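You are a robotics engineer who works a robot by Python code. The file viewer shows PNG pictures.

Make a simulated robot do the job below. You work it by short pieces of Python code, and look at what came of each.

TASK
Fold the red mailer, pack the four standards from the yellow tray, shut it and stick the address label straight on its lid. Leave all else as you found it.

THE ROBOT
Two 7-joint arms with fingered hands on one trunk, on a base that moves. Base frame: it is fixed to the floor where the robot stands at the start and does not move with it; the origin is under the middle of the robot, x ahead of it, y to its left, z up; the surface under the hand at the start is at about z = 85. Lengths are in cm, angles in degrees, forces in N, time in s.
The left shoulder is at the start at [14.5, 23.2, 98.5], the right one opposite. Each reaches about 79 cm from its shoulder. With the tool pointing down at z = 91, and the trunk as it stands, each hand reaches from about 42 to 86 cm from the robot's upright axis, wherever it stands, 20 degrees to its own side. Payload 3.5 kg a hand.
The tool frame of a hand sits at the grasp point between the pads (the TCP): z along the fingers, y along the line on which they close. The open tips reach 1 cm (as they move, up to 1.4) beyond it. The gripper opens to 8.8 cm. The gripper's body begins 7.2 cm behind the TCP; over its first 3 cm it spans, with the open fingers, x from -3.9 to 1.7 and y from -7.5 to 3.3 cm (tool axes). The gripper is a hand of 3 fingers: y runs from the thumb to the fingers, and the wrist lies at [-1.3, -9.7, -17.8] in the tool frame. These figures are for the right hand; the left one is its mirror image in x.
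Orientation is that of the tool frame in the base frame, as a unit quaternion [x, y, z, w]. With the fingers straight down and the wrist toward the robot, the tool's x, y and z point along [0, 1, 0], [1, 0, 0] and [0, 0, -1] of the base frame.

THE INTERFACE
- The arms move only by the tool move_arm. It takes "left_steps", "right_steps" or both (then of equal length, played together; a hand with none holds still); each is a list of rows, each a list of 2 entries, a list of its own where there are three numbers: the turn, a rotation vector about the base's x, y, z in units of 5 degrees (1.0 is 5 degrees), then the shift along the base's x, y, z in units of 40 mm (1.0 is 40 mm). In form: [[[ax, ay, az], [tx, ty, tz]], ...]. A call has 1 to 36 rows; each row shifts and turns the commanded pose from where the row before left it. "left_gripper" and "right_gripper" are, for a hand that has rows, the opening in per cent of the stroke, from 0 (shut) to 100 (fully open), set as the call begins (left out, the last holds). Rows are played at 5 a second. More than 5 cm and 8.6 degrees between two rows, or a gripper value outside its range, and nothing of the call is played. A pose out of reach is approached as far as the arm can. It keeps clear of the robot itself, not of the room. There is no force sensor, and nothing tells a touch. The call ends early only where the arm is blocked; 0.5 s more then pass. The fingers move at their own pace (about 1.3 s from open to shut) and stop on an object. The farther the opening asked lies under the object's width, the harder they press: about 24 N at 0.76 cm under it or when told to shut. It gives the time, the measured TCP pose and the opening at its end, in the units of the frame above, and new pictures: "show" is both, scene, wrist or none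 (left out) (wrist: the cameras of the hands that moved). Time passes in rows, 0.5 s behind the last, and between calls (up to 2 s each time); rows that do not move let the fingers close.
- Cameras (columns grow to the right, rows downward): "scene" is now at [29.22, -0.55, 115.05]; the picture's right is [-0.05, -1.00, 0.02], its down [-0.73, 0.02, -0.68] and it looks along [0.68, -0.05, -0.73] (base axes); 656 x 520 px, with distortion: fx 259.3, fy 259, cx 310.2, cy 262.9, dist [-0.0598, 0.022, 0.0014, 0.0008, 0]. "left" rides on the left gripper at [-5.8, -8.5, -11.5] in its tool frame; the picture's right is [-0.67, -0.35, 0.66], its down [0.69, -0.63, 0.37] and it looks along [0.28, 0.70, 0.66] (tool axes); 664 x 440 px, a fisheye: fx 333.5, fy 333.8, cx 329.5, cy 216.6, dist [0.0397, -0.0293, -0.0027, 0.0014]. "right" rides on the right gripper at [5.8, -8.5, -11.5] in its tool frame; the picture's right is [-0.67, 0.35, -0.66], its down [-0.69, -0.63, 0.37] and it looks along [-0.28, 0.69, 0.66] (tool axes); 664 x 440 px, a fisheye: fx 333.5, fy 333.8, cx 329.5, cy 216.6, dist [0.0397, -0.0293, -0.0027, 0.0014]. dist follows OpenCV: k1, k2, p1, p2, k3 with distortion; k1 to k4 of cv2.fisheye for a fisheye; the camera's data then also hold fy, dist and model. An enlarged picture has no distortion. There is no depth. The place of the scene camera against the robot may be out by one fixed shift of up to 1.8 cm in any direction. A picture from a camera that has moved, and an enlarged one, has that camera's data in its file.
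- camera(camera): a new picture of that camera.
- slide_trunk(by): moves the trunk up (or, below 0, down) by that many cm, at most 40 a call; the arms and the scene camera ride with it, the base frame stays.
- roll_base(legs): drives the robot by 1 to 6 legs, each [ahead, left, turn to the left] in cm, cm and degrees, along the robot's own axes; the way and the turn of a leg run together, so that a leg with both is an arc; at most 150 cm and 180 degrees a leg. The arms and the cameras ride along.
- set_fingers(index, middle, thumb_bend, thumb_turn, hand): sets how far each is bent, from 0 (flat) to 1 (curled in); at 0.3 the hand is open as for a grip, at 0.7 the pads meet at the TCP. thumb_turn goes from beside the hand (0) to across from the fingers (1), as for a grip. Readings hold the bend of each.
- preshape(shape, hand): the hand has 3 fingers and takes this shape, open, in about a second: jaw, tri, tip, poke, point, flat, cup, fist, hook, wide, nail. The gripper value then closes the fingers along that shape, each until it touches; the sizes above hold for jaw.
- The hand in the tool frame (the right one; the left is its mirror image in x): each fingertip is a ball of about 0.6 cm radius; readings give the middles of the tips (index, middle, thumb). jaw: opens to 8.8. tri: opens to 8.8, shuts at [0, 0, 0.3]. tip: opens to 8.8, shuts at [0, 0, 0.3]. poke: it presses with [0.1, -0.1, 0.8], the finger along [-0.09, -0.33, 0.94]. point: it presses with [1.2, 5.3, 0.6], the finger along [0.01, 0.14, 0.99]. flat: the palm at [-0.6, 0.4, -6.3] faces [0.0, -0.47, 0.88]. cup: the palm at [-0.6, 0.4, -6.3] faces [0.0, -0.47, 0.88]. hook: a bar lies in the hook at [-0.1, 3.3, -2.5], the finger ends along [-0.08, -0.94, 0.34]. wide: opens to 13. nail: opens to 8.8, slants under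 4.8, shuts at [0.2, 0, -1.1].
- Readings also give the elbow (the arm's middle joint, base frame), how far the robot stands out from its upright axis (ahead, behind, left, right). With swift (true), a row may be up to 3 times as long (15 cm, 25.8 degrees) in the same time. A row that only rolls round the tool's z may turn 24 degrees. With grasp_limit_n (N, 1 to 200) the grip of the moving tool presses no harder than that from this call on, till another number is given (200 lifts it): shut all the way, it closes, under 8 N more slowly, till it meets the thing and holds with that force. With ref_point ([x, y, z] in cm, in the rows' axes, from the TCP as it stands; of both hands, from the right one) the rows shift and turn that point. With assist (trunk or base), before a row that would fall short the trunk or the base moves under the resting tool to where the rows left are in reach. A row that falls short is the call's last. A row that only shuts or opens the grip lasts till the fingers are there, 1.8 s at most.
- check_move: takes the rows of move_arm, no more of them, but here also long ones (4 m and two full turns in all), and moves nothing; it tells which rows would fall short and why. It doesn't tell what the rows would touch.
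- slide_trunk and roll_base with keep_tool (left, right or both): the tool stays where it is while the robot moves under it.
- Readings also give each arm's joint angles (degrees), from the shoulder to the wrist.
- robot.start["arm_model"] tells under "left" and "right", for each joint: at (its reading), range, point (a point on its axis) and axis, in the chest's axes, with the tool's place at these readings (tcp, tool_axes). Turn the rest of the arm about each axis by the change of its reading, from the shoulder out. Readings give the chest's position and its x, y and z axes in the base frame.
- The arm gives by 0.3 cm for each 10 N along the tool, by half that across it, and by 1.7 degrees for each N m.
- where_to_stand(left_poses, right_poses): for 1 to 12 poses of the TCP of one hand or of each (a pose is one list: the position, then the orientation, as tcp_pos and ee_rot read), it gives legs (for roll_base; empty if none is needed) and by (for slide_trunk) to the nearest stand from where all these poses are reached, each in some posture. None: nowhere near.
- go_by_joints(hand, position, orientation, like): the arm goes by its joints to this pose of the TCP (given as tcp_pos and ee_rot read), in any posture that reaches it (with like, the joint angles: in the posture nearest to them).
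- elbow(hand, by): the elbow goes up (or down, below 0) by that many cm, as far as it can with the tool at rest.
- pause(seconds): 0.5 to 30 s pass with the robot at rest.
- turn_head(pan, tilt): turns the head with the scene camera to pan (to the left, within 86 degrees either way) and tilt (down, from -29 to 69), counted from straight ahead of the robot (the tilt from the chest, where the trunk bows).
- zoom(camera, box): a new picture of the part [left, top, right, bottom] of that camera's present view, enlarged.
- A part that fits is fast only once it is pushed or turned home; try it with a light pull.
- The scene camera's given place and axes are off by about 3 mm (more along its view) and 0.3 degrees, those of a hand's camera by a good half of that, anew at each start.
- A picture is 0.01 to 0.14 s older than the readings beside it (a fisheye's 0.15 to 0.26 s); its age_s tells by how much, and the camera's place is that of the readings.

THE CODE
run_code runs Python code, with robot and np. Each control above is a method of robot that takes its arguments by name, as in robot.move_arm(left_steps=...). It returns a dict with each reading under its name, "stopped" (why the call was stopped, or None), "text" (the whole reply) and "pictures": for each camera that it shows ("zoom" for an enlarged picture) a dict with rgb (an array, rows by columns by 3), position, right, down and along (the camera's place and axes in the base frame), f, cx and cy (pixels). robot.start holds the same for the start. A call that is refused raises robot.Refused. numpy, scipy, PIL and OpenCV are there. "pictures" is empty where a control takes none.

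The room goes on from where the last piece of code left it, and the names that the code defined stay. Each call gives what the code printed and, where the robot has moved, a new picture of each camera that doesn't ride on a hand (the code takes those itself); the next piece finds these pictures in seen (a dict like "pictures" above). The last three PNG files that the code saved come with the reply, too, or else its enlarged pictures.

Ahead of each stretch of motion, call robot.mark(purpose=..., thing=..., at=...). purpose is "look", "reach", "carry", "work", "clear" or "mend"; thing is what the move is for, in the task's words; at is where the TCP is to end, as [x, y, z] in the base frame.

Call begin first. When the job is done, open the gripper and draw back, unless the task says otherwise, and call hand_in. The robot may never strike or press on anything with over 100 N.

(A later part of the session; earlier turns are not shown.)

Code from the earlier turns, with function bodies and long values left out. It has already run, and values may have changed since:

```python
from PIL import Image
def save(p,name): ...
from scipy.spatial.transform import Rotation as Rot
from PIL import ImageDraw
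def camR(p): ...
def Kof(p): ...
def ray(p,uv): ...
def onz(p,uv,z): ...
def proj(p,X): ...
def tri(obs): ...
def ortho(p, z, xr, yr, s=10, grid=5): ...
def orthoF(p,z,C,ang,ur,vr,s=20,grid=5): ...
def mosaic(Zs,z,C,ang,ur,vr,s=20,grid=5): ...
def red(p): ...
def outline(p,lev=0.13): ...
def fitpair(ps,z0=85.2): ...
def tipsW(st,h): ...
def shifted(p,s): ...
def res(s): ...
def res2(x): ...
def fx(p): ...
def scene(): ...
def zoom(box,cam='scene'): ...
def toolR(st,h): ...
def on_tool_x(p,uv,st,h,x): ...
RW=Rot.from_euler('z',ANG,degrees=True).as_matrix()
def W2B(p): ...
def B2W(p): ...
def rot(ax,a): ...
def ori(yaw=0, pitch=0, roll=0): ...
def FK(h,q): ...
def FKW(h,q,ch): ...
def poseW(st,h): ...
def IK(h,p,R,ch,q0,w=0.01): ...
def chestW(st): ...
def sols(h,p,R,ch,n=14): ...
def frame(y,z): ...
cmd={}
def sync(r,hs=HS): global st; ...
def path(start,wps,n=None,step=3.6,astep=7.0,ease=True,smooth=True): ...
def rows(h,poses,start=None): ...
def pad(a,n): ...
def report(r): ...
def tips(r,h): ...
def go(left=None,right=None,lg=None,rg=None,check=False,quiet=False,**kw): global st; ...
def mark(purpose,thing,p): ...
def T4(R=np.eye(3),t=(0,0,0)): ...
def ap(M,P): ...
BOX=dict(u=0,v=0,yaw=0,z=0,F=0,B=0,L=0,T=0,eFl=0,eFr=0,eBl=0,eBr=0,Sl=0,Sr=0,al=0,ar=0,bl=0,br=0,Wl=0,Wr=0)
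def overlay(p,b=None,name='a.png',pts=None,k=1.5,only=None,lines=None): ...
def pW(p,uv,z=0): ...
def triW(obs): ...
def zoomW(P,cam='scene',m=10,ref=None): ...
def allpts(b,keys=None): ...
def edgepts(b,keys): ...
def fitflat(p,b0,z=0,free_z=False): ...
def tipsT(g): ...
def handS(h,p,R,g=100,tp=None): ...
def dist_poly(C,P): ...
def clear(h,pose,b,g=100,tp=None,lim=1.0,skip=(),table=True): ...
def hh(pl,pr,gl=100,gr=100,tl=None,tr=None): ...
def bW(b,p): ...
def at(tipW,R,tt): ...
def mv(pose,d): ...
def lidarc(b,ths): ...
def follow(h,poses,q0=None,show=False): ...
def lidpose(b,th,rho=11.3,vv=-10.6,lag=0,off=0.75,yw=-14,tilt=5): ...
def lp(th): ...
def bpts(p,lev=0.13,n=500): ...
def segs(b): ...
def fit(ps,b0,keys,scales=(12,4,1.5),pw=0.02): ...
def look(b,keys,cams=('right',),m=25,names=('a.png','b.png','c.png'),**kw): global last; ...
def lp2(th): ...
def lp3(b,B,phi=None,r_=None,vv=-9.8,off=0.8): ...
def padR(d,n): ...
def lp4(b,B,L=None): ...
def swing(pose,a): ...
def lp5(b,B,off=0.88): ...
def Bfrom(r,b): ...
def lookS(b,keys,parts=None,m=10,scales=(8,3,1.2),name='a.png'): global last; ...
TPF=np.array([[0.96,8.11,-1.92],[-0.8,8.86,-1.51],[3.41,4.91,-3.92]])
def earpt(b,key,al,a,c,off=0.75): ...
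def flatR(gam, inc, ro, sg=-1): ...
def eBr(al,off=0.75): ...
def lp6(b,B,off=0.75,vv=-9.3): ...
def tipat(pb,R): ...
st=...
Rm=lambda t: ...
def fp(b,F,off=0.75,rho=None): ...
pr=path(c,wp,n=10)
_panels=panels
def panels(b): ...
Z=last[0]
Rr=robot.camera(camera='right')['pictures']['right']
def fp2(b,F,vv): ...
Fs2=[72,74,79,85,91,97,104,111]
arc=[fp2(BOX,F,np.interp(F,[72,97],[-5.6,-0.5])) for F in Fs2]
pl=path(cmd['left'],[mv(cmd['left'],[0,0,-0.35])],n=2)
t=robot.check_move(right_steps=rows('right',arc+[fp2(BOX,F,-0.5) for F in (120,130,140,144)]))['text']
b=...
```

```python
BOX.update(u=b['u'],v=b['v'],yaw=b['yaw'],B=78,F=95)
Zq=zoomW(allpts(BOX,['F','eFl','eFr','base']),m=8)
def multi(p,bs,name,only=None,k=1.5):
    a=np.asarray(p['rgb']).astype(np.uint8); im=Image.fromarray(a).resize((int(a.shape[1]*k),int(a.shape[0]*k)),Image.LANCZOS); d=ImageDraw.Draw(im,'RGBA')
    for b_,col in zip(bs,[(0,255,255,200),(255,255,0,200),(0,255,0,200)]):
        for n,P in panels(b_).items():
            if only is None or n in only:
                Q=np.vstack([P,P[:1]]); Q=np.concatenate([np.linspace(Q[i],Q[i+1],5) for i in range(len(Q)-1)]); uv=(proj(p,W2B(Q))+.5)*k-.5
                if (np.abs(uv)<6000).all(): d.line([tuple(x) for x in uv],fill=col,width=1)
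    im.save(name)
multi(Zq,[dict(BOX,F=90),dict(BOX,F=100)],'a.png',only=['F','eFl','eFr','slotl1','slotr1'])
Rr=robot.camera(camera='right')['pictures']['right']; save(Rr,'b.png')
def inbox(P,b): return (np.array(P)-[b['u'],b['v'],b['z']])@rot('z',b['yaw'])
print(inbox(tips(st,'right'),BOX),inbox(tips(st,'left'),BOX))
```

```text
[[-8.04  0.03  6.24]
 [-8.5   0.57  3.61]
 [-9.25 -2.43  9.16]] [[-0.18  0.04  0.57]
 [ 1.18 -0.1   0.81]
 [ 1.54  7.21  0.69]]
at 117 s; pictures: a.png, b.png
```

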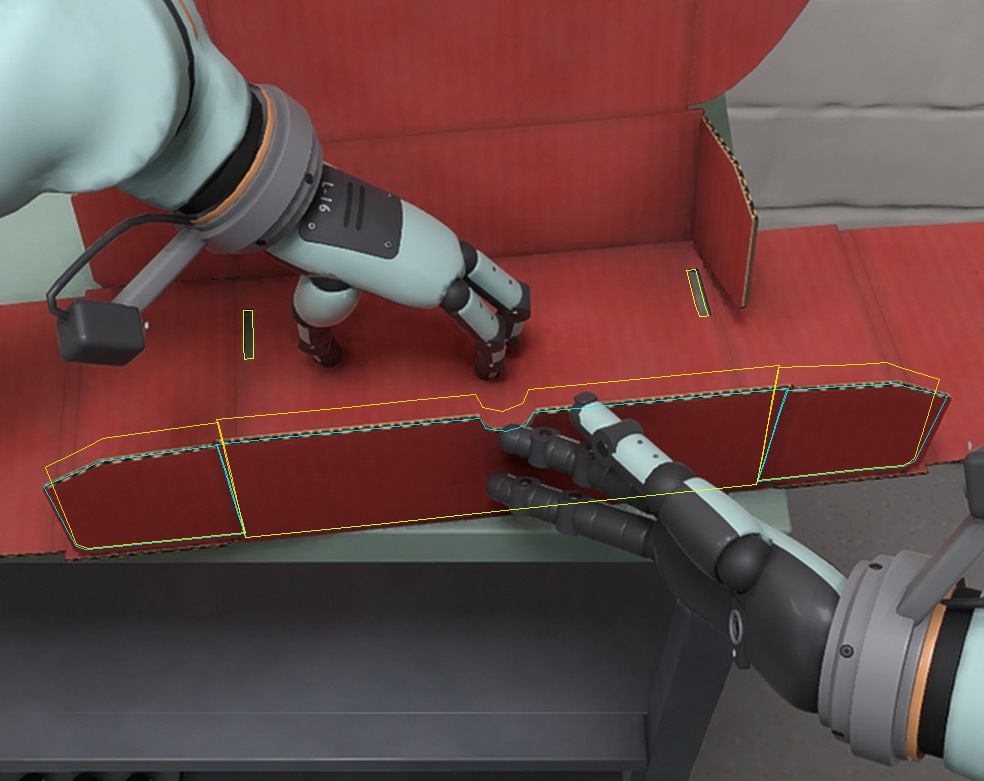

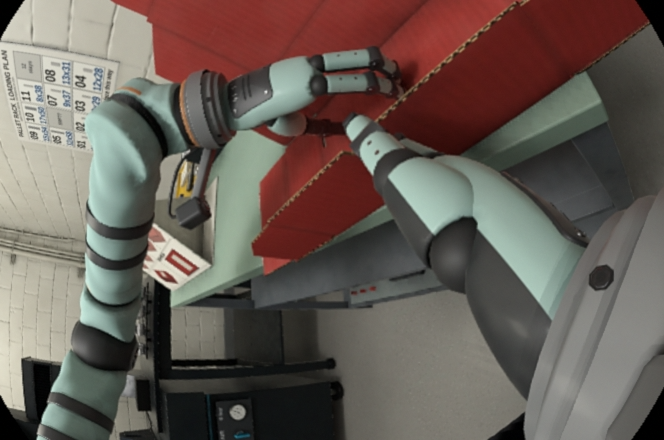

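```python
def fp3(b,F,off=0.6,rho=4.8):
    a=np.radians(F); w=np.array([-np.sin(a),0,-np.cos(a)]); e=np.array([-np.cos(a),0,np.sin(a)])
    R=flatR(np.interp(F,[90,140],[42,38]),np.interp(F,[90,140],[21,27]),np.interp(F,[90,125,140],[56,38,36]))
    return at(bW(b,np.array([-7.35,0.6,0])+e*rho+w*off),rot('z',b['yaw'])@R,TPF[1])
for F in (92,105,120,140):
    p=fp3(BOX,F); a=np.radians(F); T_=inbox(p[0]+TPF@p[1].T,BOX)-[-7.35,0,0]
    print(F,(T_@np.array([[-np.cos(a),0,np.sin(a)],[0,1,0],[-np.sin(a),0,-np.cos(a)]]).T).tolist(),clear('right',p,dict(BOX,F=F),tp=TPF,lim=.6),hh(poseW(st,'left'),p,70,100,None,TPF)[0],clear('left',poseW(st,'left'),dict(BOX,F=F),tp=st['left_fingertips'],skip=('base',),table=False,lim=1.5))
arc=[cmd['right']]+[fp3(BOX,F,rho=rh) for F,rh in ((92,4.3),(95,4.8),(99,4.8),(103,4.75),(107,4.7),(111,4.65),(115,4.6),(119,4.55))]
pl=path(cmd['left'],[mv(cmd['left'],[0,0,-0.45])],n=1)
t=robot.check_move(right_steps=rows('right',arc+[fp3(BOX,F) for F in (126,133,140,144)]))['text']; print(t)
if t.startswith('every'):
    r=go(pl,arc); print(st['left_fingertips'],st['right_fingertips'])
    b=lookS(dict(BOX,F=115,B=78),['B','u','v','yaw'])
    Zq=zoomW(allpts(BOX,['F','eFl','eFr','base']),m=8); multi(Zq,[dict(b,F=105),dict(b,F=120)],'b.png',only=['F','eFl','eFr','slotl1','slotr1'])
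```

```text
92 [[6.568793100616004, -0.12086143842082771, 0.17152086533114722], [4.800000000000001, 0.5999999999999989, 0.6000000000000015], [10.105250578253111, -2.6243664582973936, 1.3890250374238002]] {'idx/F': -0.04, 'idxtip/F': -0.12, 'mid/F': 0.38, 'midtip/F': -0.07} 4.8 {}
105 [[6.5663257816042515, -0.2223935122612264, 0.41124947876560325], [4.799999999999999, 0.5999999999999996, 0.6000000000000013], [9.776342283542919, -2.883193643321453, 2.1060420927974577]] {'idx/F': 0.15, 'idxtip/F': -0.04, 'mid/F': 0.41, 'midtip/F': -0.07} 3.7 {}
120 [[6.518143467149514, -0.33485972348387405, 0.676713354343156], [4.799999999999998, 0.6000000000000009, 0.6000000000000013], [9.267077491249227, -3.168936850190284, 2.8372118745398502]] {'idx/F': 0.4, 'idxtip/F': 0.11, 'mid/F': 0.42, 'midtip/F': -0.07} 2.4 {}
140 [[6.424433031752675, -0.35907248309220496, 1.122744595918169], [4.799999999999998, 0.6000000000000001, 0.6000000000000004], [8.468173371707406, -3.23352410495285, 3.9186413359946033]] {'idxtip/F': 0.49, 'mid/F': 0.41, 'midtip/F': -0.07} 1.1 {'idx/F': 0.48, 'th/F': 1.4}
every row is in reach
right fingertips at the last pose, as now bent (base frame): [[37.3, -15.9, 90.7], [36.4, -14.5, 88.6], [35.9, -18.6, 93.6]]
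left tcp [ -4.05 -10.99   0.62] err [-0.11 -0.21  1.11] aerr [-0.1 -0.4  0.1] gap 6.1 bend [0.42, 0.43, 0.42, 1.0] elbow [-24.  21.  19.] q [ 65.  42. -58.  89. 105. -65. -26.]
    tips [[-4.29, -14.61, 0.39], [-3.05, -14.59, 0.5], [-3.51, -7.29, 0.44]]
right tcp [-15.12 -14.87  11.79] err [-0.34  0.03  0.16] aerr [0.  0.1 0.3] gap 0.0 bend [0.0, 0.01, 0.32, 0.0] elbow [-29. -61.  21.] q [  59.   60.  -76.  128.   -2.  -21. -140.]
    tips [[-9.21, -15.87, 5.71], [-10.47, -14.75, 4.24], [-9.55, -18.49, 9.15]]
t 118.9 chest [-54.87 -15.95  29.25]
[[-0.29, 3.61, 0.27], [0.95, 3.6, 0.34], [0.53, -3.71, 0.17]] [[1.17, 8.18, -2.15], [-0.88, 8.71, -1.44], [3.41, 4.91, -3.92]]
fit {'B': 75.97, 'u': -4.31, 'v': -14.75, 'yaw': 7.22} med px 1.88
at 119 s; pictures: scene, a.png, b.png
```

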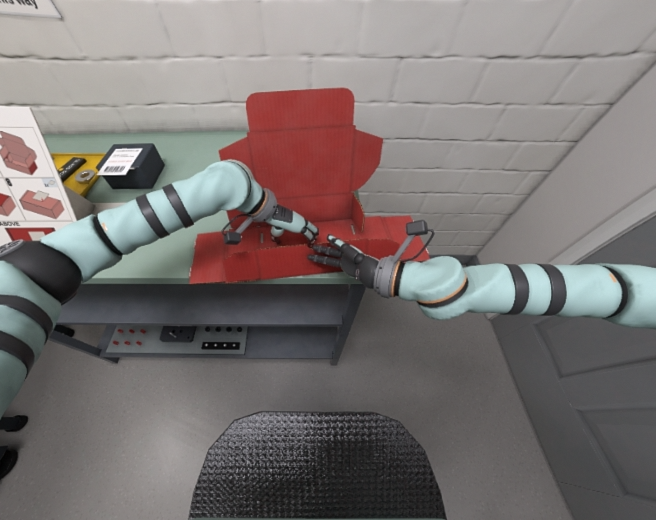

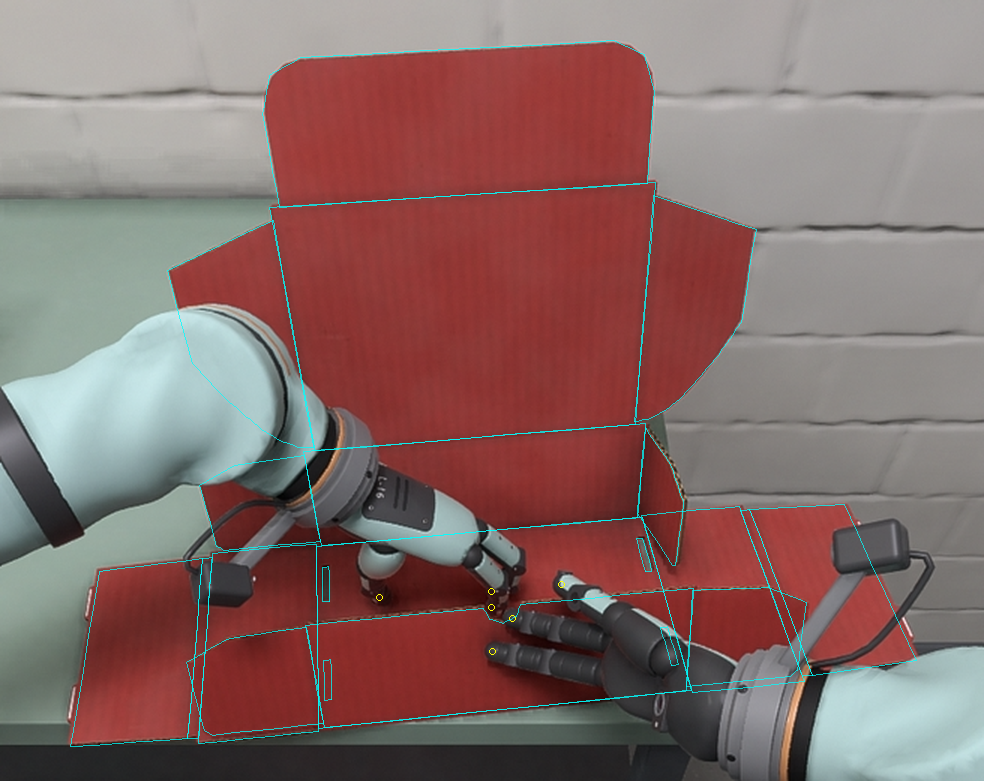

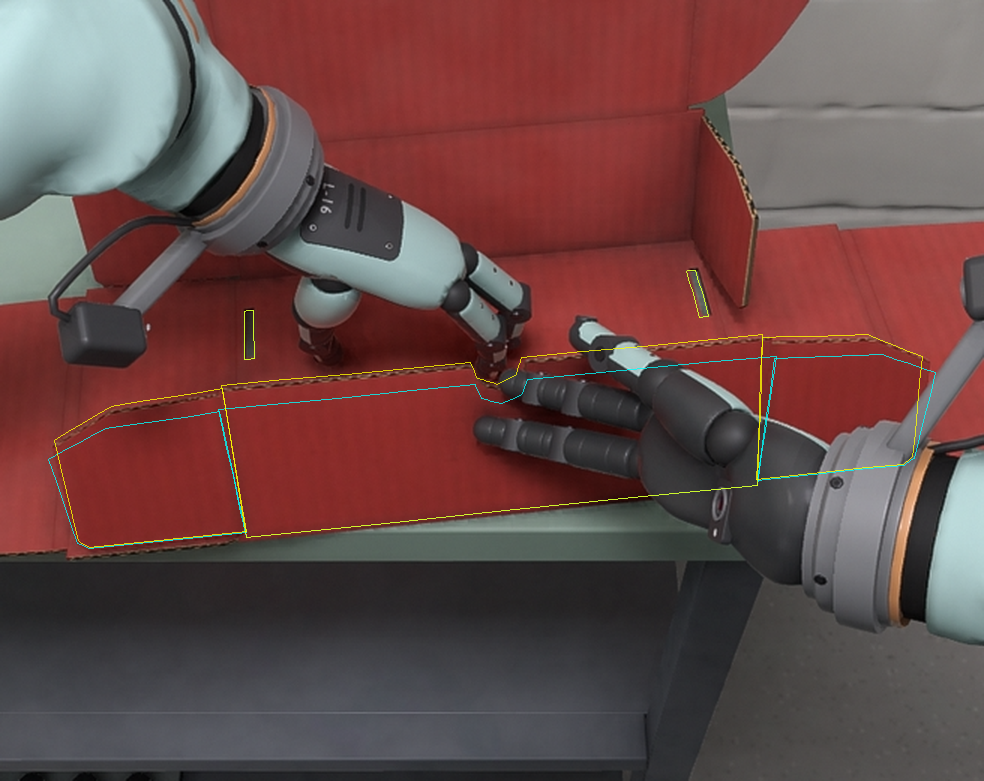

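```python
arc=[fp3(BOX,F,rho=4.7) for F in (124,130,136,141,145)]
r=go(right=arc); print(st['left_fingertips'],st['right_fingertips'])
Zq=zoomW(allpts(BOX,['F','eFl','eFr','base']),m=8); multi(Zq,[dict(BOX,F=130),dict(BOX,F=145)],'b.png',only=['F','eFl','eFr','slotl1','slotr1'])
Ll=robot.camera(camera='left')['pictures']['left']; multi(Ll,[dict(BOX,F=130),dict(BOX,F=145)],'c.png',only=['F','eFl','eFr','slotl1','slotr1'])
```

```text
left tcp [ -4.05 -11.02   0.62] err [-0.11 -0.23  1.11] aerr [-0.1 -0.4  0.2] gap 6.12 bend [0.43, 0.43, 0.42, 1.0] elbow [-24.  21.  19.] q [ 65.  42. -58.  88. 105. -65. -26.]
    tips [[-4.28, -14.63, 0.39], [-3.04, -14.62, 0.5], [-3.51, -7.31, 0.44]]
right tcp [-12.63 -14.63  11.18] err [-0.37  0.03  0.22] aerr [-0.1  0.4 -0.1] gap 0.0 bend [0.03, 0.02, 0.32, 0.0] elbow [-28. -60.  22.] q [  64.   59.  -79.  123.    3.  -17. -137.]
    tips [[-7.67, -15.21, 5.0], [-8.81, -14.31, 3.29], [-7.4, -18.34, 8.01]]
t 120.4 chest [-54.83 -16.06  29.36]
[[-0.29, 3.61, 0.27], [0.95, 3.6, 0.34], [0.53, -3.71, 0.17]] [[1.05, 7.71, -1.58], [-0.96, 8.64, -1.18], [3.41, 4.91, -3.92]]
at 120 s; pictures: scene, b.png, c.png
```

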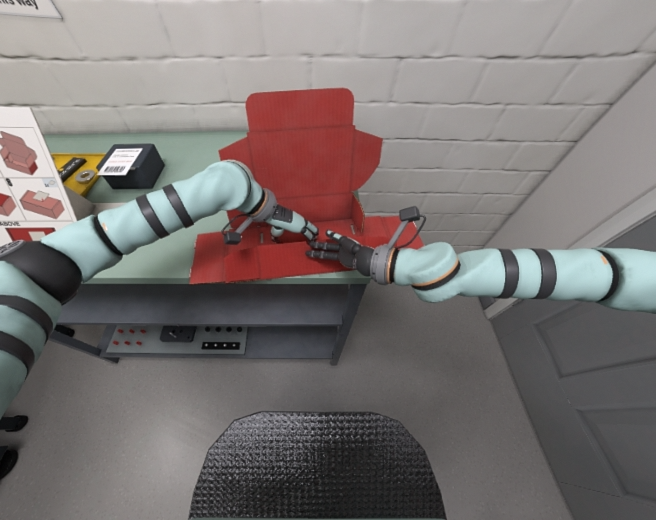

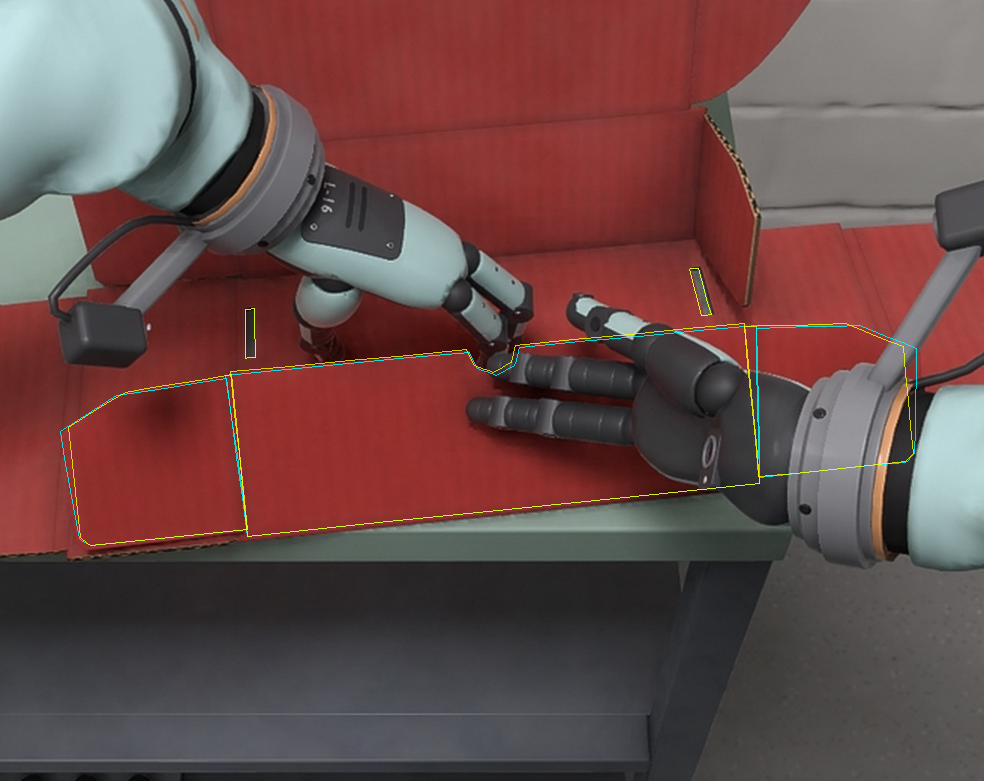

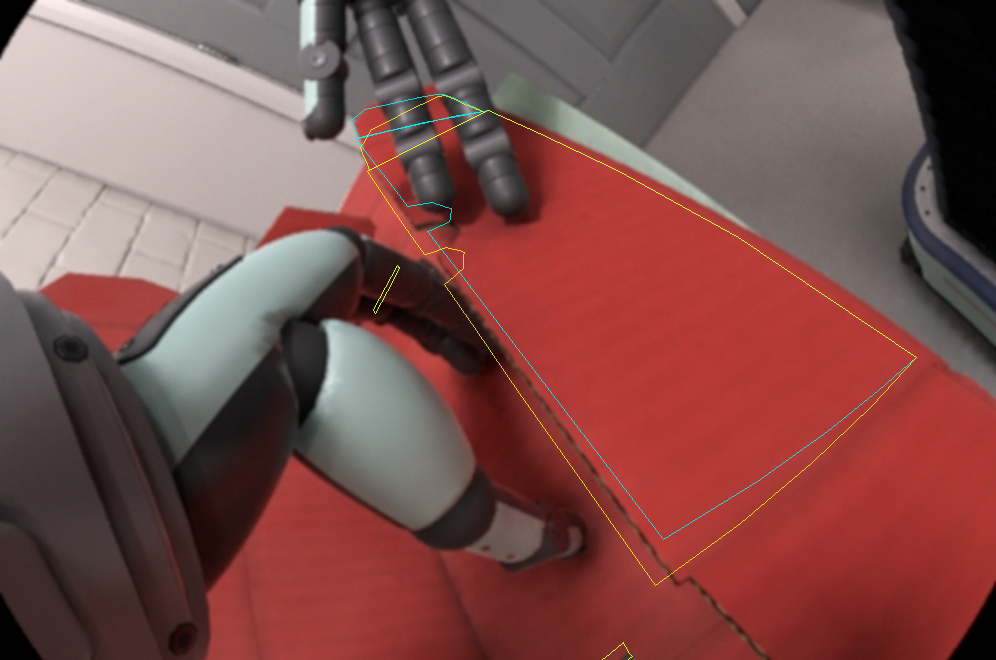

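```python
def Ffrom(r,b):
    t=inbox(tips(r,'right')[1],b); x,z=-(t[0]+7.35),t[2]; return np.degrees(np.arctan2(z,x)+np.arcsin(0.75/np.hypot(x,z)))
print(Ffrom(st,BOX))
r=go(right=[fp3(BOX,F,rho=4.55) for F in (150,154)],quiet=True); print(Ffrom(r,BOX))
r=robot.pause(seconds=7); st=r; report(r); print(Ffrom(r,BOX))
Ll=robot.camera(camera='left')['pictures']['left']; multi(Ll,[dict(BOX,F=140),dict(BOX,F=155)],'c.png',only=['F','eFl','eFr'])
arc=[fp3(BOX,F,rho=4.55) for F in (149,139,128,117,106,96)]+[fp3(BOX,88,1.2,4.5),fp3(BOX,80,2.0,4.5)]
r=go(right=arc,quiet=True)
b=lookS(dict(BOX,F=87,B=77),['B','L','u','v','yaw'])
Zq=zoomW(allpts(BOX,['F','eFl','eFr','base']),m=8); multi(Zq,[dict(b,F=80),dict(b,F=90)],'b.png',only=['F','eFl','eFr','slotl1','slotr1'])
```

```text
138.49679972322983
141.96707327584323
left tcp [ -4.09 -10.99   0.61] err [-0.15 -0.21  1.1 ] aerr [-0.  -0.5  0.2] gap 6.13 bend [0.43, 0.43, 0.42, 1.0] elbow [-24.  21.  19.] q [ 65.  42. -58.  88. 105. -65. -26.]
    tips [[-4.24, -14.59, 0.35], [-3.09, -14.59, 0.49], [-3.52, -7.29, 0.39]]
right tcp [-12.5  -14.49  10.78] err [-0.56  0.13  0.48] aerr [0.1 0.1 0.2] gap 0.0 bend [0.03, 0.01, 0.32, 0.0] elbow [-28. -59.  22.] q [  63.   58.  -78.  122.    2.  -16. -138.]
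    tips [[-7.67, -15.02, 4.58], [-8.59, -14.38, 2.82], [-7.23, -18.16, 7.63]]
t 128.3 chest [-55.08 -15.99  29.34]
144.96666362456946
fit {'B': 74.11, 'L': 3.28, 'u': -4.34, 'v': -14.76, 'yaw': 7.3} med px 1.16
at 131 s; pictures: scene, c.png, a.png, b.png
```

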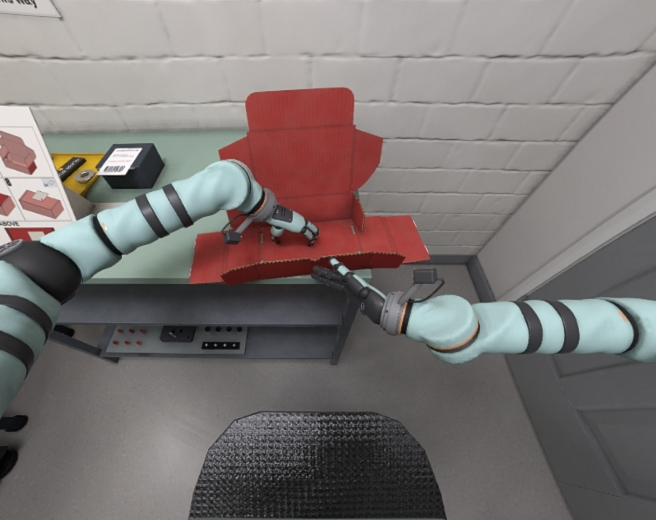

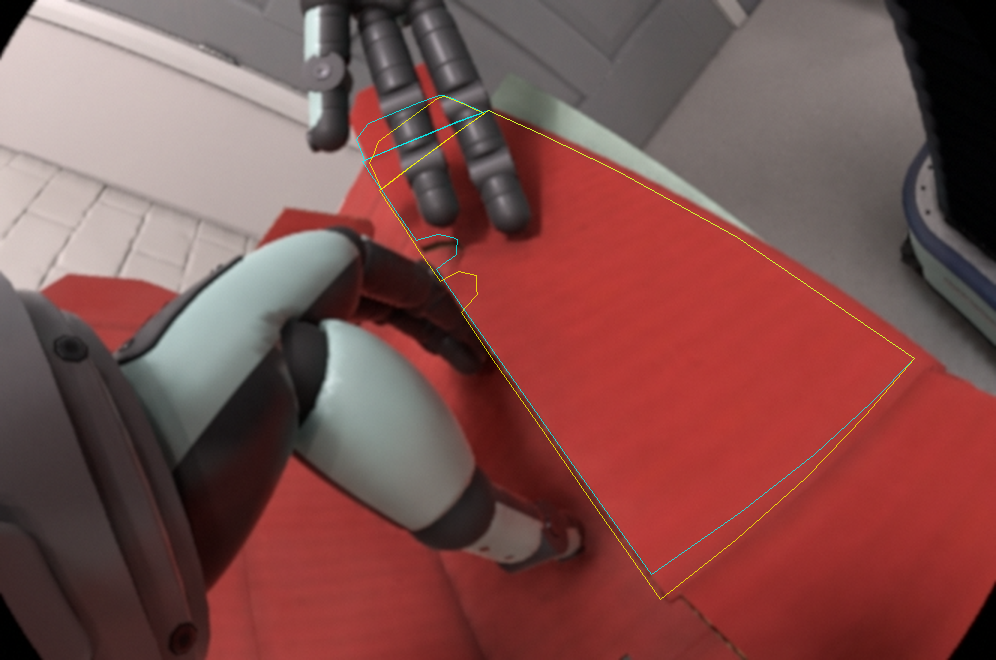

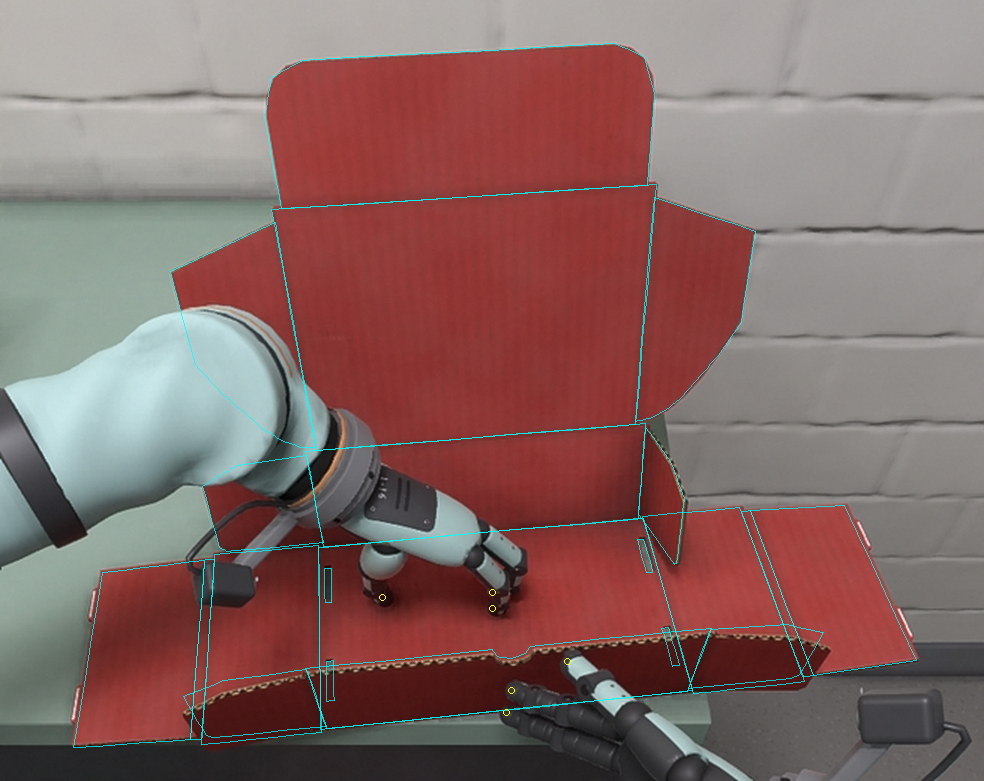

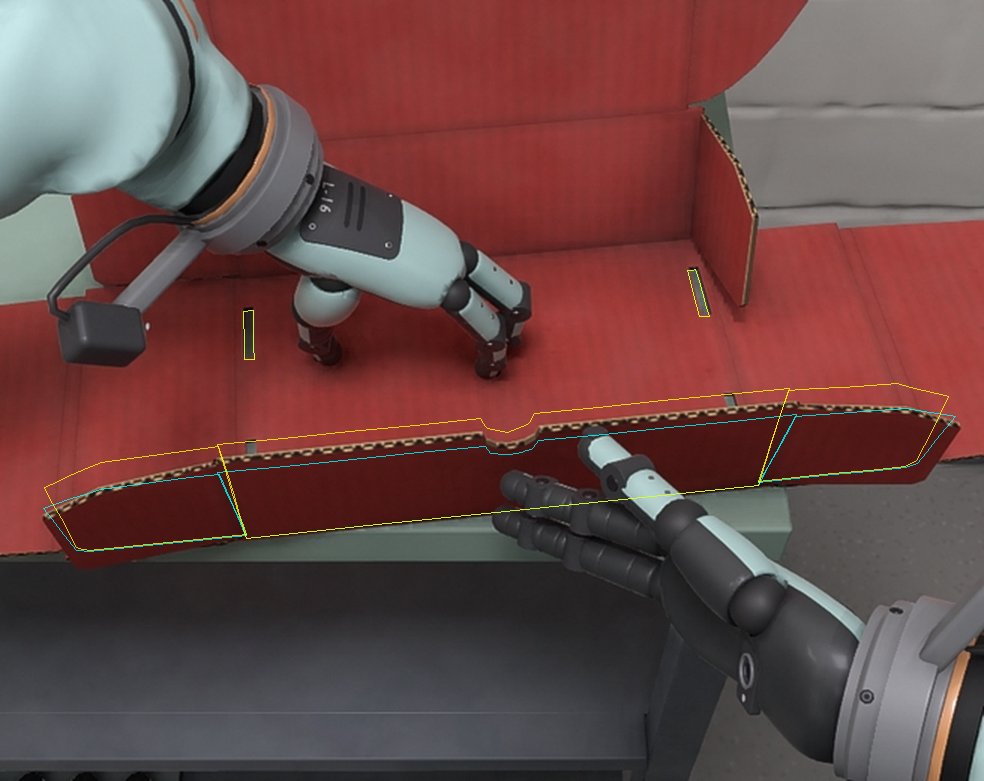

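```python
BOX.update(u=b['u'],v=b['v'],yaw=b['yaw'],B=76,L=1,F=83.5,eFl=-12,eFr=-12,eBr=83)
def tipsT(g):
    a=np.interp(g,[0,50,70,100],[0.6,2.8,3.68,4.93]); z=np.interp(g,[0,50,100],[0.3,0.33,0.22])
    return np.array([[0.5,a,z],[-0.92,a+.04,z+.05],[0,-a-.08,z-.1]])
def gapfor(dist): return float(np.interp((dist-.08)/2,[0.6,2.8,3.68,4.93],[0,50,70,100]))
RZ=lambda b: rot('z',b['yaw'])
def eFr(al,g,off=0.75,F=None,a=3.8,c=4.5):
    F=np.interp(al,[-12,40,145],[84,89,88]) if F is None else F
    R=RZ(BOX)@ori(np.interp(al,[-12,90,145],[12,10,2]),0,np.interp(al,[-12,90,145],[28,30,28]))
    b=dict(BOX,F=F); P=earpt(b,'eFr',al,a,c,off); n=(earpt(b,'eFr',al,a,c,1)-earpt(b,'eFr',al,a,c,0))
    Q=tipsT(g)[:2]@R.T; m=Q.mean(0); return (P-m+n*((m@n)-(Q@n).min()),R)
for al,g in ((-12,100),(30,100),(60,100),(90,100),(110,70),(125,50),(145,36)):
    p=eFr(al,g); print(al,inbox(p[0]+tipsT(g)@p[1].T,BOX).round(1).tolist(),clear('right',p,dict(BOX,F=np.interp(al,[-12,40,145],[84,89,88]),eFr=al),g,lim=1.0),hh(poseW(st,'left'),p,70,g)[0])
c=cmd['right']; E0=eFr(-12,100,2.0)
pa=path(c,[E0],n=12); print([clear('right',p,BOX,100,lim=1.0) for p in pa])
arc=[eFr(a,100) for a in (-8,8,25,42,60,76,90)]+[eFr(110,70),eFr(125,50),eFr(145,36)]
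print([x[0].round() for x in follow('right',pa+arc)[3::4]])
go(right=pa+arc,check=True)
```

```text
-12 [[-9.8, -14.7, 3.9], [-9.5, -15.9, 3.2], [-19.4, -17.3, 3.8]] {'idx/eFr': 0.28, 'idxtip/eFr': 0.54, 'mid/eFr': 0.03, 'midtip/eFr': 0.08} 16.1
30 [[-6.2, -14.9, 4.2], [-5.9, -16.1, 3.5], [-15.8, -17.3, 4.1]] {'idx/eFr': 0.25, 'idxtip/eFr': 0.08, 'mid/eFr': 0.71, 'midtip/eFr': 0.46} 14.6
60 [[-4.3, -13.8, 4.2], [-4.0, -15.0, 3.5], [-13.9, -16.1, 4.1]] {'idx/eFr': 0.35, 'idxtip/eFr': 0.08, 'midtip/eFr': 0.98} 13.0
90 [[-3.1, -11.9, 4.3], [-2.8, -13.0, 3.5], [-12.8, -14.1, 4.1]] {'idx/eFr': 0.36, 'idxtip/eFr': 0.08} 10.9
110 [[-2.9, -10.2, 4.3], [-2.7, -11.4, 3.6], [-10.2, -11.6, 4.1]] {'idx/eFr': 0.34, 'idxtip/eFr': 0.08} 9.2
125 [[-3.1, -9.0, 4.3], [-3.0, -10.2, 3.6], [-8.7, -10.0, 4.1]] {'th/F': 0.0, 'thtip/F': 0.57, 'idx/eFr': 0.35, 'idxtip/eFr': 0.08, 'th/eFr': 0.04} 8.1
145 [[-4.0, -7.5, 4.3], [-3.9, -8.7, 3.6], [-8.5, -8.1, 4.1]] {'th/F': 0.05, 'thtip/F': 0.27, 'idx/eFr': 0.35, 'idxtip/eFr': 0.08, 'midtip/eFr': 0.83, 'th/eFr': 0.64} 6.9
[{}, {}, {}, {}, {}, {}, {}, {}, {}, {}, {}, {}]
[array([  69.,   74.,  -92.,  135.,  -13.,  -17., -166.]), array([ 101.,   78., -127.,  134.,  -28.,  -15., -170.]), array([ 115.,   76., -145.,  130.,  -49.,  -16., -170.]), array([ 118.,   68., -145.,  123.,  -40.,  -17., -169.]), array([ 121.,   54., -144.,  119.,  -25.,  -24., -166.])]
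22 rows: right hand would fall short: row 11, 12 (row 11: joint 3, 7 at its end (1 is at the shoulder); short by 0.8 cm and 4.0 degrees; another posture of the arm reaches the last pose; with assist the robot looks for a place from which the rows are in reach)
right fingertips at the last pose, as now bent (base frame): [[39.3, -24.2, 91.6], [40.1, -26.0, 90.7], [36.7, -22.4, 94.8]]
at 131 s; pictures: scene
```

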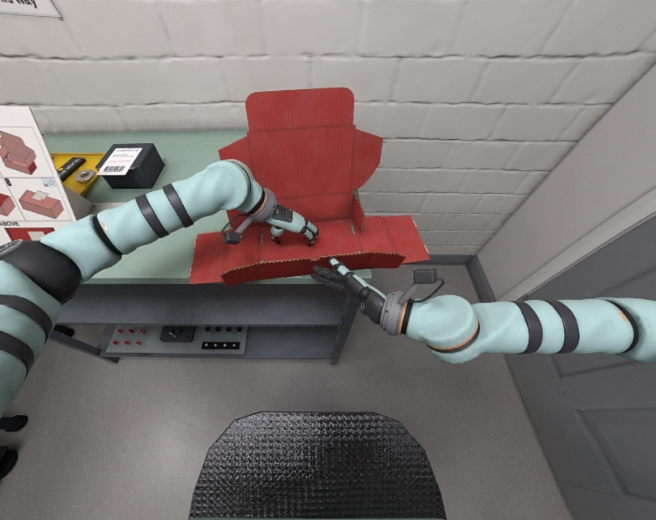

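```python
def manifold(h,pose,n=40):
    ch=chestW(st); off=poseW(st,h)[0]-FKW(h,st[h+'_joint angles'],ch)[0]; out=sols(h,pose[0]-off,pose[1],ch,n)
    out=[(q,pts) for q,pts in out if q[1]>15]; out.sort(key=lambda x:(x[0][5]>0,x[1][3][2])); lastk=None
    for q,pts in out:
        k=(q[5]>0,round(pts[3][2]/6))
        if k!=lastk: print('   ',q.round(),'elbow',pts[3].round())
        lastk=k
print(np.round(st['right_joint angles']),B2W(st['right_elbow']))
S0p=at(bW(BOX,[0,-23.5,-1]),RZ(BOX)@ori(90,68),[0,4.93,.25]); S1p=(bW(BOX,[0,-11,3]),RZ(BOX)@ori(90,0))
for nm,p in (('now',cmd['right']),('E0',E0),('E145',eFr(145,36)),('S0',S0p),('S1',S1p)):
    print(nm); manifold('right',p)
```

```text
[  51.   61.  -76.  136.  -12.  -28. -149.] [-31.58 -61.75  18.61]
now
    [  5.  19. -22. 134.  70. -63. 115.] elbow [-50. -49.  -0.]
    [ 13.  36. -33. 135.  59. -45. 127.] elbow [-45. -56.   4.]
    [ 34.  55. -57. 136.  21. -26. 170.] elbow [-37. -62.  13.]
    [  41.   59.  -66.  136.    4.  -26. -170.] elbow [-34. -62.  15.]
    [  76.   61. -105.  136.  -35.  -41. -110.] elbow [-26. -59.  26.]
    [  91.   56. -122.  136.  -39.  -53.  -92.] elbow [-23. -56.  31.]
    [  12.   34.  -32.  135. -143.   47.  -80.] elbow [-46. -55.   3.]
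    [  25.   49.  -47.  135. -156.   31.  -47.] elbow [-40. -60.   9.]
    [  25.   49.  -47.  135. -157.   31.  -46.] elbow [-40. -60.   9.]
    [ 61.  62. -88. 136. 139.  32.  33.] elbow [-30. -61.  22.]
    [  82.   59. -112.  136.  119.   45.   54.] elbow [-25. -58.  28.]
E0
    [ 12.  47.  -9. 133.  84. -84.  58.] elbow [-45. -61.   8.]
    [ 12.  50. -11. 133.  83. -80.  58.] elbow [-45. -62.   9.]
    [ 24.  74. -33. 134.  75. -51.  65.] elbow [-42. -68.  20.]
    [ 31.  79. -42. 134.  71. -45.  68.] elbow [-41. -68.  23.]
    [ 59.  88. -76. 135.  56. -30.  82.] elbow [-38. -68.  30.]
    [ 78.  88. -98. 135.  43. -24.  94.] elbow [-36. -67.  33.]
    [ -57.  145.   31.  128.  -40.  -18. -170.] elbow [-33. -59.  42.]
    [  10.   25.    3.  133. -162.  109.  166.] elbow [-46. -53.   1.]
    [  16.   63.  -20.  134. -136.   65. -155.] elbow [-44. -66.  15.]
    [  33.   80.  -44.  135. -132.   43. -133.] elbow [-40. -68.  24.]
    [  56.   87.  -72.  135. -138.   31. -116.] elbow [-38. -68.  30.]
    [  88.   87. -110.  135. -159.   21.  -86.] elbow [-35. -66.  35.]
    [-57. 145.  31. 128. 137.  18.  -4.] elbow [-33. -59.  42.]
E145
    [ 33.  36. -26. 121.  66. -88.  80.] elbow [-35. -55.   7.]
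    [ 38.  44. -34. 121.  65. -81.  84.] elbow [-33. -57.  10.]
    [ 50.  56. -51. 122.  62. -66.  94.] elbow [-31. -60.  18.]
    [ 78.  65. -86. 123.  50. -46. 113.] elbow [-27. -60.  29.]
    [  99.   63. -112.  122.   33.  -36.  135.] elbow [-25. -57.  36.]
    [ 117.   53. -134.  122.    8.  -31.  169.] elbow [-24. -52.  42.]
    [  43.   50.  -42.  122. -157.   73. -132.] elbow [-32. -59.  14.]
    [  49.   55.  -49.  122. -154.   67. -124.] elbow [-31. -60.  17.]
    [  60.   61.  -63.  122. -152.   58. -111.] elbow [-29. -61.  22.]
    [  82.   65.  -90.  123. -155.   44.  -87.] elbow [-27. -60.  30.]
    [  95.   64. -107.  123. -162.   38.  -70.] elbow [-25. -58.  34.]
    [ 122.   48. -141.  122.  162.   32.  -11.] elbow [-23. -49.  44.]
S0
S1
    [  55.   26.  -22.   77.  113. -114.  -22.] elbow [-26. -48.  12.]
    [ 64.  41. -47.  78. 123. -90. -31.] elbow [-24. -52.  19.]
    [ 112.   40. -134.   78. -162.  -49.  -90.] elbow [-20. -46.  39.]
    [ 117.   35. -145.   77. -144.  -51. -100.] elbow [-20. -43.  40.]
    [  57.   31.  -29.   77. -132.  107.   88.] elbow [-25. -49.  14.]
    [  65.   41.  -48.   78. -108.   88.   96.] elbow [-24. -53.  19.]
    [ 72.  46. -62.  78. -93.  78.  98.] elbow [-23. -53.  23.]
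    [ 83.  49. -81.  78. -74.  66.  97.] elbow [-22. -53.  27.]
    [ 110.   42. -129.   78.  -15.   49.   69.] elbow [-21. -47.  38.]
at 131 s; pictures: none, as the robot has not moved
```

```python
def offs(h): return poseW(st,h)[0]-FKW(h,st[h+'_joint angles'],chestW(st))[0]
def solve(h,pose,like,w=0.05):
    q,e=IK(h,pose[0]-offs(h),pose[1],chestW(st),like,w); return q,e
def jsim(h,q0,q1,b,g=100,n=16):
    for t in np.linspace(0,1,n):
        p,R,pts=FKW(h,q0*(1-t)+q1*t,chestW(st)); p=p+offs(h); cl=clear(h,(p,R),b,g,lim=30); k=min(cl,key=cl.get)
        o='left' if h=='right' else 'right'; pair=(poseW(st,o),(p,R)) if h=='right' else ((p,R),poseW(st,o))
        print(round(t,2),p.round(),k,cl[k],'hh',hh(*pair)[0],'wrist',pts[5].round(),'minu',handS(h,p,R,g)[1][:,0].min().round())
c=cmd['right']; A0=(c[0]+[-1.5,-13,6],c[1]); qa=follow('right',path(c,[A0],n=5))[-1][0]; print(qa)
E1=mv(E0,[-1.5,-6.5,7.5]); qb,e=solve('right',E1,[35,79,-45,130,71,-45,68]); print(qb,e)
jsim('right',qa,qb,BOX)
for yaw,pit in ((90,45),(70,50),(60,60),(50,65),(70,40)):
    p=at(bW(BOX,[-1,-24.5,-1.5]),RZ(BOX)@ori(yaw,pit),[0,4.93,.25]); q,e=solve('right',p,[55,45,-45,70,100,-100,-10]); print(yaw,pit,q.round(),round(e,2))
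```

```text
[  13.75   88.02  -31.44  142.    -28.67    5.94 -141.  ]
[ 34.85 107.69 -41.74 137.25 105.42 -25.84  38.2 ] 0.022693472982088094
0.0 [-22. -28.  16.] midtip/F 8.95 hh 18.2 wrist [-30. -47.  18.] minu -29.0
0.07 [-20. -29.  17.] idxtip/F 8.09 hh 18.1 wrist [-29. -48.  19.] minu -29.0
0.13 [-18. -30.  17.] idxtip/eFr 7.15 hh 18.2 wrist [-29. -48.  19.] minu -28.0
0.2 [-16. -32.  17.] idxtip/eFr 6.29 hh 18.3 wrist [-29. -48.  20.] minu -28.0
0.27 [-15. -33.  16.] idxtip/eFr 5.54 hh 18.6 wrist [-28. -48.  20.] minu -28.0
0.33 [-14. -34.  15.] idxtip/eFr 4.94 hh 18.8 wrist [-28. -49.  20.] minu -28.0
0.4 [-13. -36.  14.] idxtip/eFr 4.59 hh 19.2 wrist [-28. -49.  21.] minu -27.0
0.47 [-13. -37.  13.] idxtip/eFr 4.49 hh 19.6 wrist [-27. -49.  21.] minu -27.0
0.53 [-13. -38.  12.] idxtip/eFr 4.57 hh 20.1 wrist [-27. -49.  22.] minu -27.0
0.6 [-14. -39.  11.] idxtip/eFr 4.75 hh 20.6 wrist [-27. -50.  23.] minu -26.0
0.67 [-14. -40.  10.] idxtip/eFr 5.01 hh 21.2 wrist [-27. -50.  23.] minu -28.0
0.73 [-15. -40.   9.] idxtip/eFr 5.34 hh 21.8 wrist [-27. -50.  24.] minu -29.0
0.8 [-17. -40.   9.] idxtip/eFr 5.72 hh 22.2 wrist [-26. -51.  24.] minu -30.0
0.87 [-18. -40.  10.] midtip/eFr 6.07 hh 22.7 wrist [-26. -51.  25.] minu -30.0
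0.93 [-19. -40.  10.] midtip/eFr 6.47 hh 23.2 wrist [-26. -51.  26.] minu -29.0
1.0 [-19. -39.  11.] midtip/eFr 6.95 hh 23.7 wrist [-26. -51.  26.] minu -28.0
90 45 [  58.   32.   -4.   11.  154. -137.  -67.] 2.52
70 50 [  38.   31.    4.   39.  151. -114.  -67.] 0.02
60 60 [  31.   25.   13.   45.  151. -106.  -72.] 0.01
50 65 [ 24.  18.  20.  55. 146. -97. -77.] 0.01
70 40 [  35.   35.    1.   52.  142. -105.  -62.] 0.01
at 131 s; pictures: none, as the robot has not moved
```

```python
c=cmd['right']; A0=(c[0]+[0.5,-17,7],c[1]); pa=path(c,[(c[0]+[-0.8,-5,2.5],c[1]),A0],n=6)
print([clear('right',p,BOX,tp=TPF,lim=1.5) for p in pa])
qa=follow('right',pa)[-1][0]; print(qa)
E1=mv(E0,[1.0,-10,11]); qb,e=solve('right',E1,[45,85,-55,125,80,-45,55]); print(qb,e)
jsim('right',qa,qb,BOX,n=9)
go(right=pa,check=True)
pb=path(E1,[mv(E0,[-0.8,-1.5,2.5]),E0],n=6); print([clear('right',p,BOX,100,lim=1.0) for p in pb])
print([x[0].round() for x in follow('right',pb+arc,qb)[2::3]])
```

```text
[{'idxtip/F': 1.35}, {}, {}, {}, {}, {}]
[   5.58   94.17  -21.22  136.68   -3.55   16.12 -166.74]
[ 52.2  111.69 -55.14 129.81 132.07 -32.16  17.02] 0.023856354979546857
0.0 [-20. -32.  17.] midtip/eFr 8.53 hh 20.6 wrist [-28. -51.  20.] minu -28.0
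0.12 [-16. -34.  18.] midtip/eFr 7.39 hh 20.6 wrist [-27. -51.  20.] minu -27.0
0.25 [-12. -37.  18.] midtip/eFr 7.1 hh 21.2 wrist [-26. -52.  22.] minu -26.0
0.38 [-10. -40.  16.] idxtip/eFr 7.26 hh 22.2 wrist [-25. -52.  23.] minu -25.0
0.5 [ -9. -43.  14.] idxtip/eFr 7.42 hh 23.4 wrist [-25. -52.  24.] minu -24.0
0.62 [-10. -44.  12.] idxtip/eFr 7.92 hh 24.8 wrist [-24. -53.  25.] minu -24.0
0.75 [-13. -45.  12.] idxtip/eFr 8.7 hh 25.6 wrist [-24. -53.  27.] minu -27.0
0.88 [-15. -44.  12.] idx/base 9.0 hh 26.4 wrist [-23. -54.  28.] minu -27.0
1.0 [-17. -43.  14.] idx/base 9.0 hh 27.2 wrist [-23. -55.  30.] minu -26.0
6 rows: every row is in reach
right fingertips at the last pose, as now bent (base frame): [[24.3, -29.3, 98.3], [24.2, -29.0, 96.2], [22.6, -31.7, 101.8]]
[{}, {}, {}, {}, {}, {}]
[array([ 49., 101., -56., 138.,  90., -28.,  53.]), array([ 42.,  84., -56., 135.,  65., -37.,  73.]), array([ 49.,  80., -58., 126.,  74., -37.,  66.]), array([ 52.,  73., -58., 121.,  74., -41.,  69.]), array([ 55.,  63., -58., 120.,  64., -54.,  88.])]
at 131 s; pictures: scene
```

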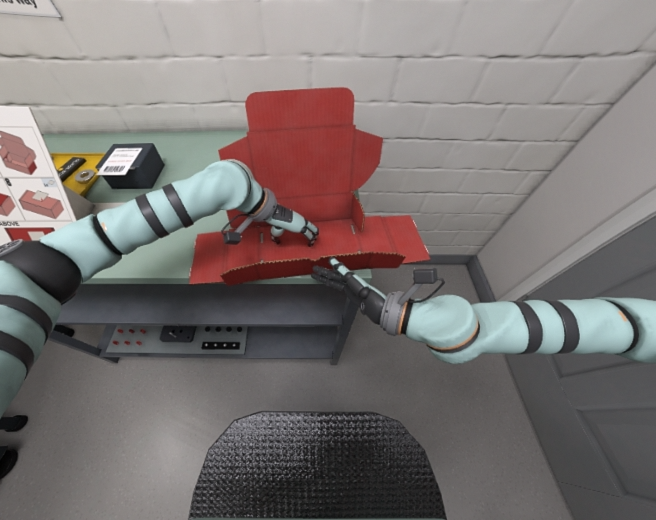

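```python
def joints_to(h,pose,like):
    global st
    r=robot.go_by_joints(hand=h,position=W2B(pose[0]).tolist(),orientation=Rot.from_matrix(RW@pose[1]).as_quat().tolist(),like=[float(x) for x in like])
    st=r; cmd[h]=(np.array(pose[0],float),pose[1]); report(r); return r
mark('reach','red mailer front right ear',E0[0])
r=go(right=pa,quiet=True)
r=robot.preshape(shape='jaw',hand='right'); st=r
r=joints_to('right',E1,[45,105,-50,130,110,-32,35]); print(r['text'][:200])
b=lookS(BOX,['B','L','u','v','yaw'])
```

```text
left tcp [ -4.06 -11.09   0.62] err [-0.12 -0.3   1.11] aerr [-0.2 -0.4 -0. ] gap 6.13 bend [0.43, 0.43, 0.42, 1.0] elbow [-24.  21.  20.] q [ 65.  42. -58.  88. 106. -65. -26.]
    tips [[-4.36, -14.65, 0.43], [-3.07, -14.69, 0.51], [-3.49, -7.29, 0.41]]
right tcp [-16.83 -42.51  14.51] err [0.05 0.14 0.01] aerr [0.3 0.2 0. ] gap 8.18 bend [0.32, 0.3, 0.33, 0.97] elbow [-46. -68.  39.] q [ 35. 112. -38. 129. 134. -32.  16.]
    tips [[-12.66, -40.49, 14.47], [-11.88, -41.5, 13.77], [-21.51, -44.15, 14.46]]
t 136.6 chest [-54.85 -16.    29.31]
t: 136.6
left_tcp_pos: [41.57, -13.1, 86.22]
left_ee_rot: [0.978, -0.197, 0.068, 0.026]
left_finger_gap: 6.13
left_shape: jaw
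left_bend: [0.43, 0.43, 0.42, 1.0]
left_fingertips: [[-0.34, 3.56, 0.23], 
fit {'B': 73.41, 'L': 4.1, 'u': -4.35, 'v': -14.79, 'yaw': 7.31} med px 0.98
at 137 s; pictures: scene, a.png
```

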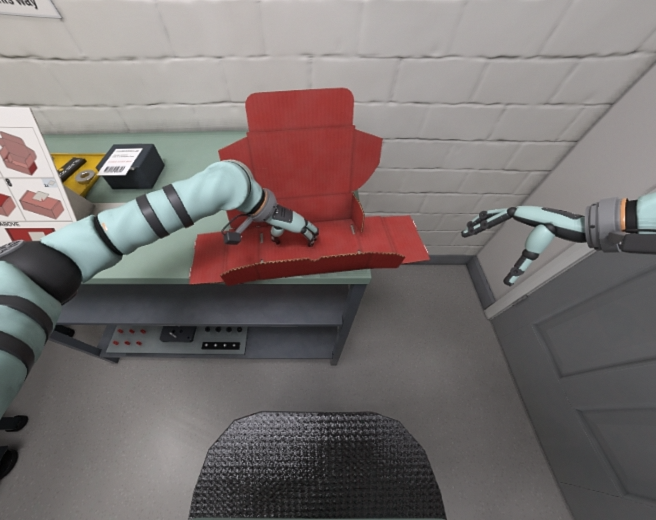

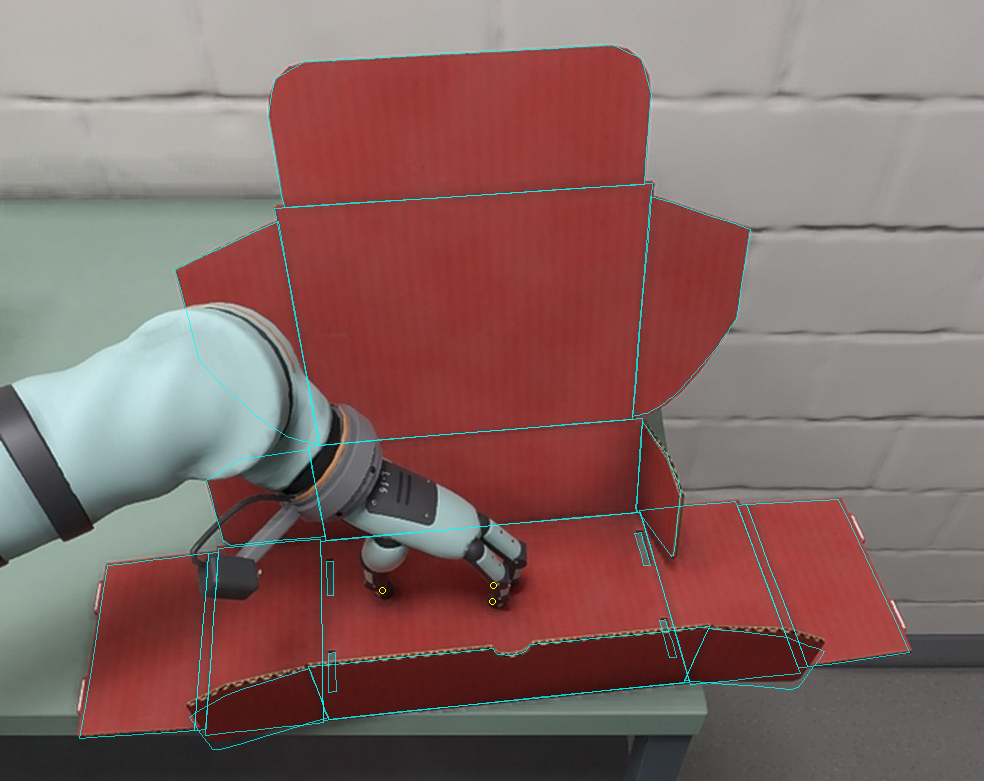

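```python
BOX.update(u=b['u'],v=b['v'],yaw=b['yaw'],B=75,L=2.5,F=84,eFl=-4,eFr=-4)
E0=eFr(-4,100,1.8)
pb=path(cmd['right'],[mv(E0,[-0.8,-1.5,2.5]),E0],n=6)
arc=[eFr(a,100) for a in (2,16,32,48,63,77,90)]
arc2=[eFr(101,88),eFr(113,68),eFr(126,52),eFr(139,40),eFr(148,34),eFr(149,34)]
print(clear('right',arc2[-1],dict(BOX,F=88,eFr=149),34))
t=robot.check_move(right_steps=rows('right',pb+arc+arc2))['text']; print(t)
if t.startswith('every'):
    mark('work','red mailer front right ear',arc2[-1][0])
    r=go(right=pb+arc,rg=100,quiet=True)
    r=go(right=arc2,rg=34); print(r['right_fingertips'],inbox(tips(r,'right'),BOX))
    Zq=zoomW(allpts(dict(BOX,eFr=90),['eFr','eBr','slotr0','slotr1']),m=22); multi(Zq,[dict(BOX,F=88,eFr=140),dict(BOX,F=88,eFr=150)],'a.png',only=['F','eFr','slotr1','slotr0'])
    Rr=robot.camera(camera='right')['pictures']['right']; multi(Rr,[dict(BOX,F=88,eFr=140),dict(BOX,F=88,eFr=150)],'b.png',only=['F','eFr','slotr1','slotr0'])
```

```text
{'th/F': 0.17, 'thtip/F': 0.34, 'idx/eFr': 0.35, 'idxtip/eFr': 0.08, 'midtip/eFr': 0.76, 'th/eFr': 0.83}
every row is in reach
right fingertips at the last pose, as now bent (base frame): [[36.2, -22.9, 89.6], [36.3, -24.1, 88.9], [26.8, -21.0, 89.5]]
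left tcp [ -4.07 -11.06   0.62] err [-0.13 -0.27  1.11] aerr [-0.2 -0.4 -0. ] gap 6.13 bend [0.42, 0.43, 0.42, 1.0] elbow [-24.  21.  20.] q [ 65.  42. -58.  89. 105. -65. -26.]
    tips [[-4.38, -14.62, 0.43], [-3.08, -14.66, 0.51], [-3.5, -7.26, 0.41]]
right tcp [ -9.74 -23.3    3.97] err [-0.1   0.1  -0.07] aerr [ 0.1 -0.1  0.1] gap 2.7 bend [0.61, 0.6, 0.59, 1.0] elbow [-30. -60.  18.] q [ 50.  55. -51. 122.  61. -66.  94.]
    tips [[-8.22, -22.63, 4.07], [-7.81, -23.83, 3.29], [-11.37, -23.43, 3.8]]
t 144.4 chest [-54.8  -15.94  29.3 ]
[[0.41, 1.61, 0.11], [-1.06, 1.81, 0.21], [0.05, -1.63, 0.22]] [[-4.84 -7.29  4.34]
 [-4.59 -8.53  3.56]
 [-8.07 -7.68  4.07]]
at 145 s; pictures: scene, a.png, b.png
```

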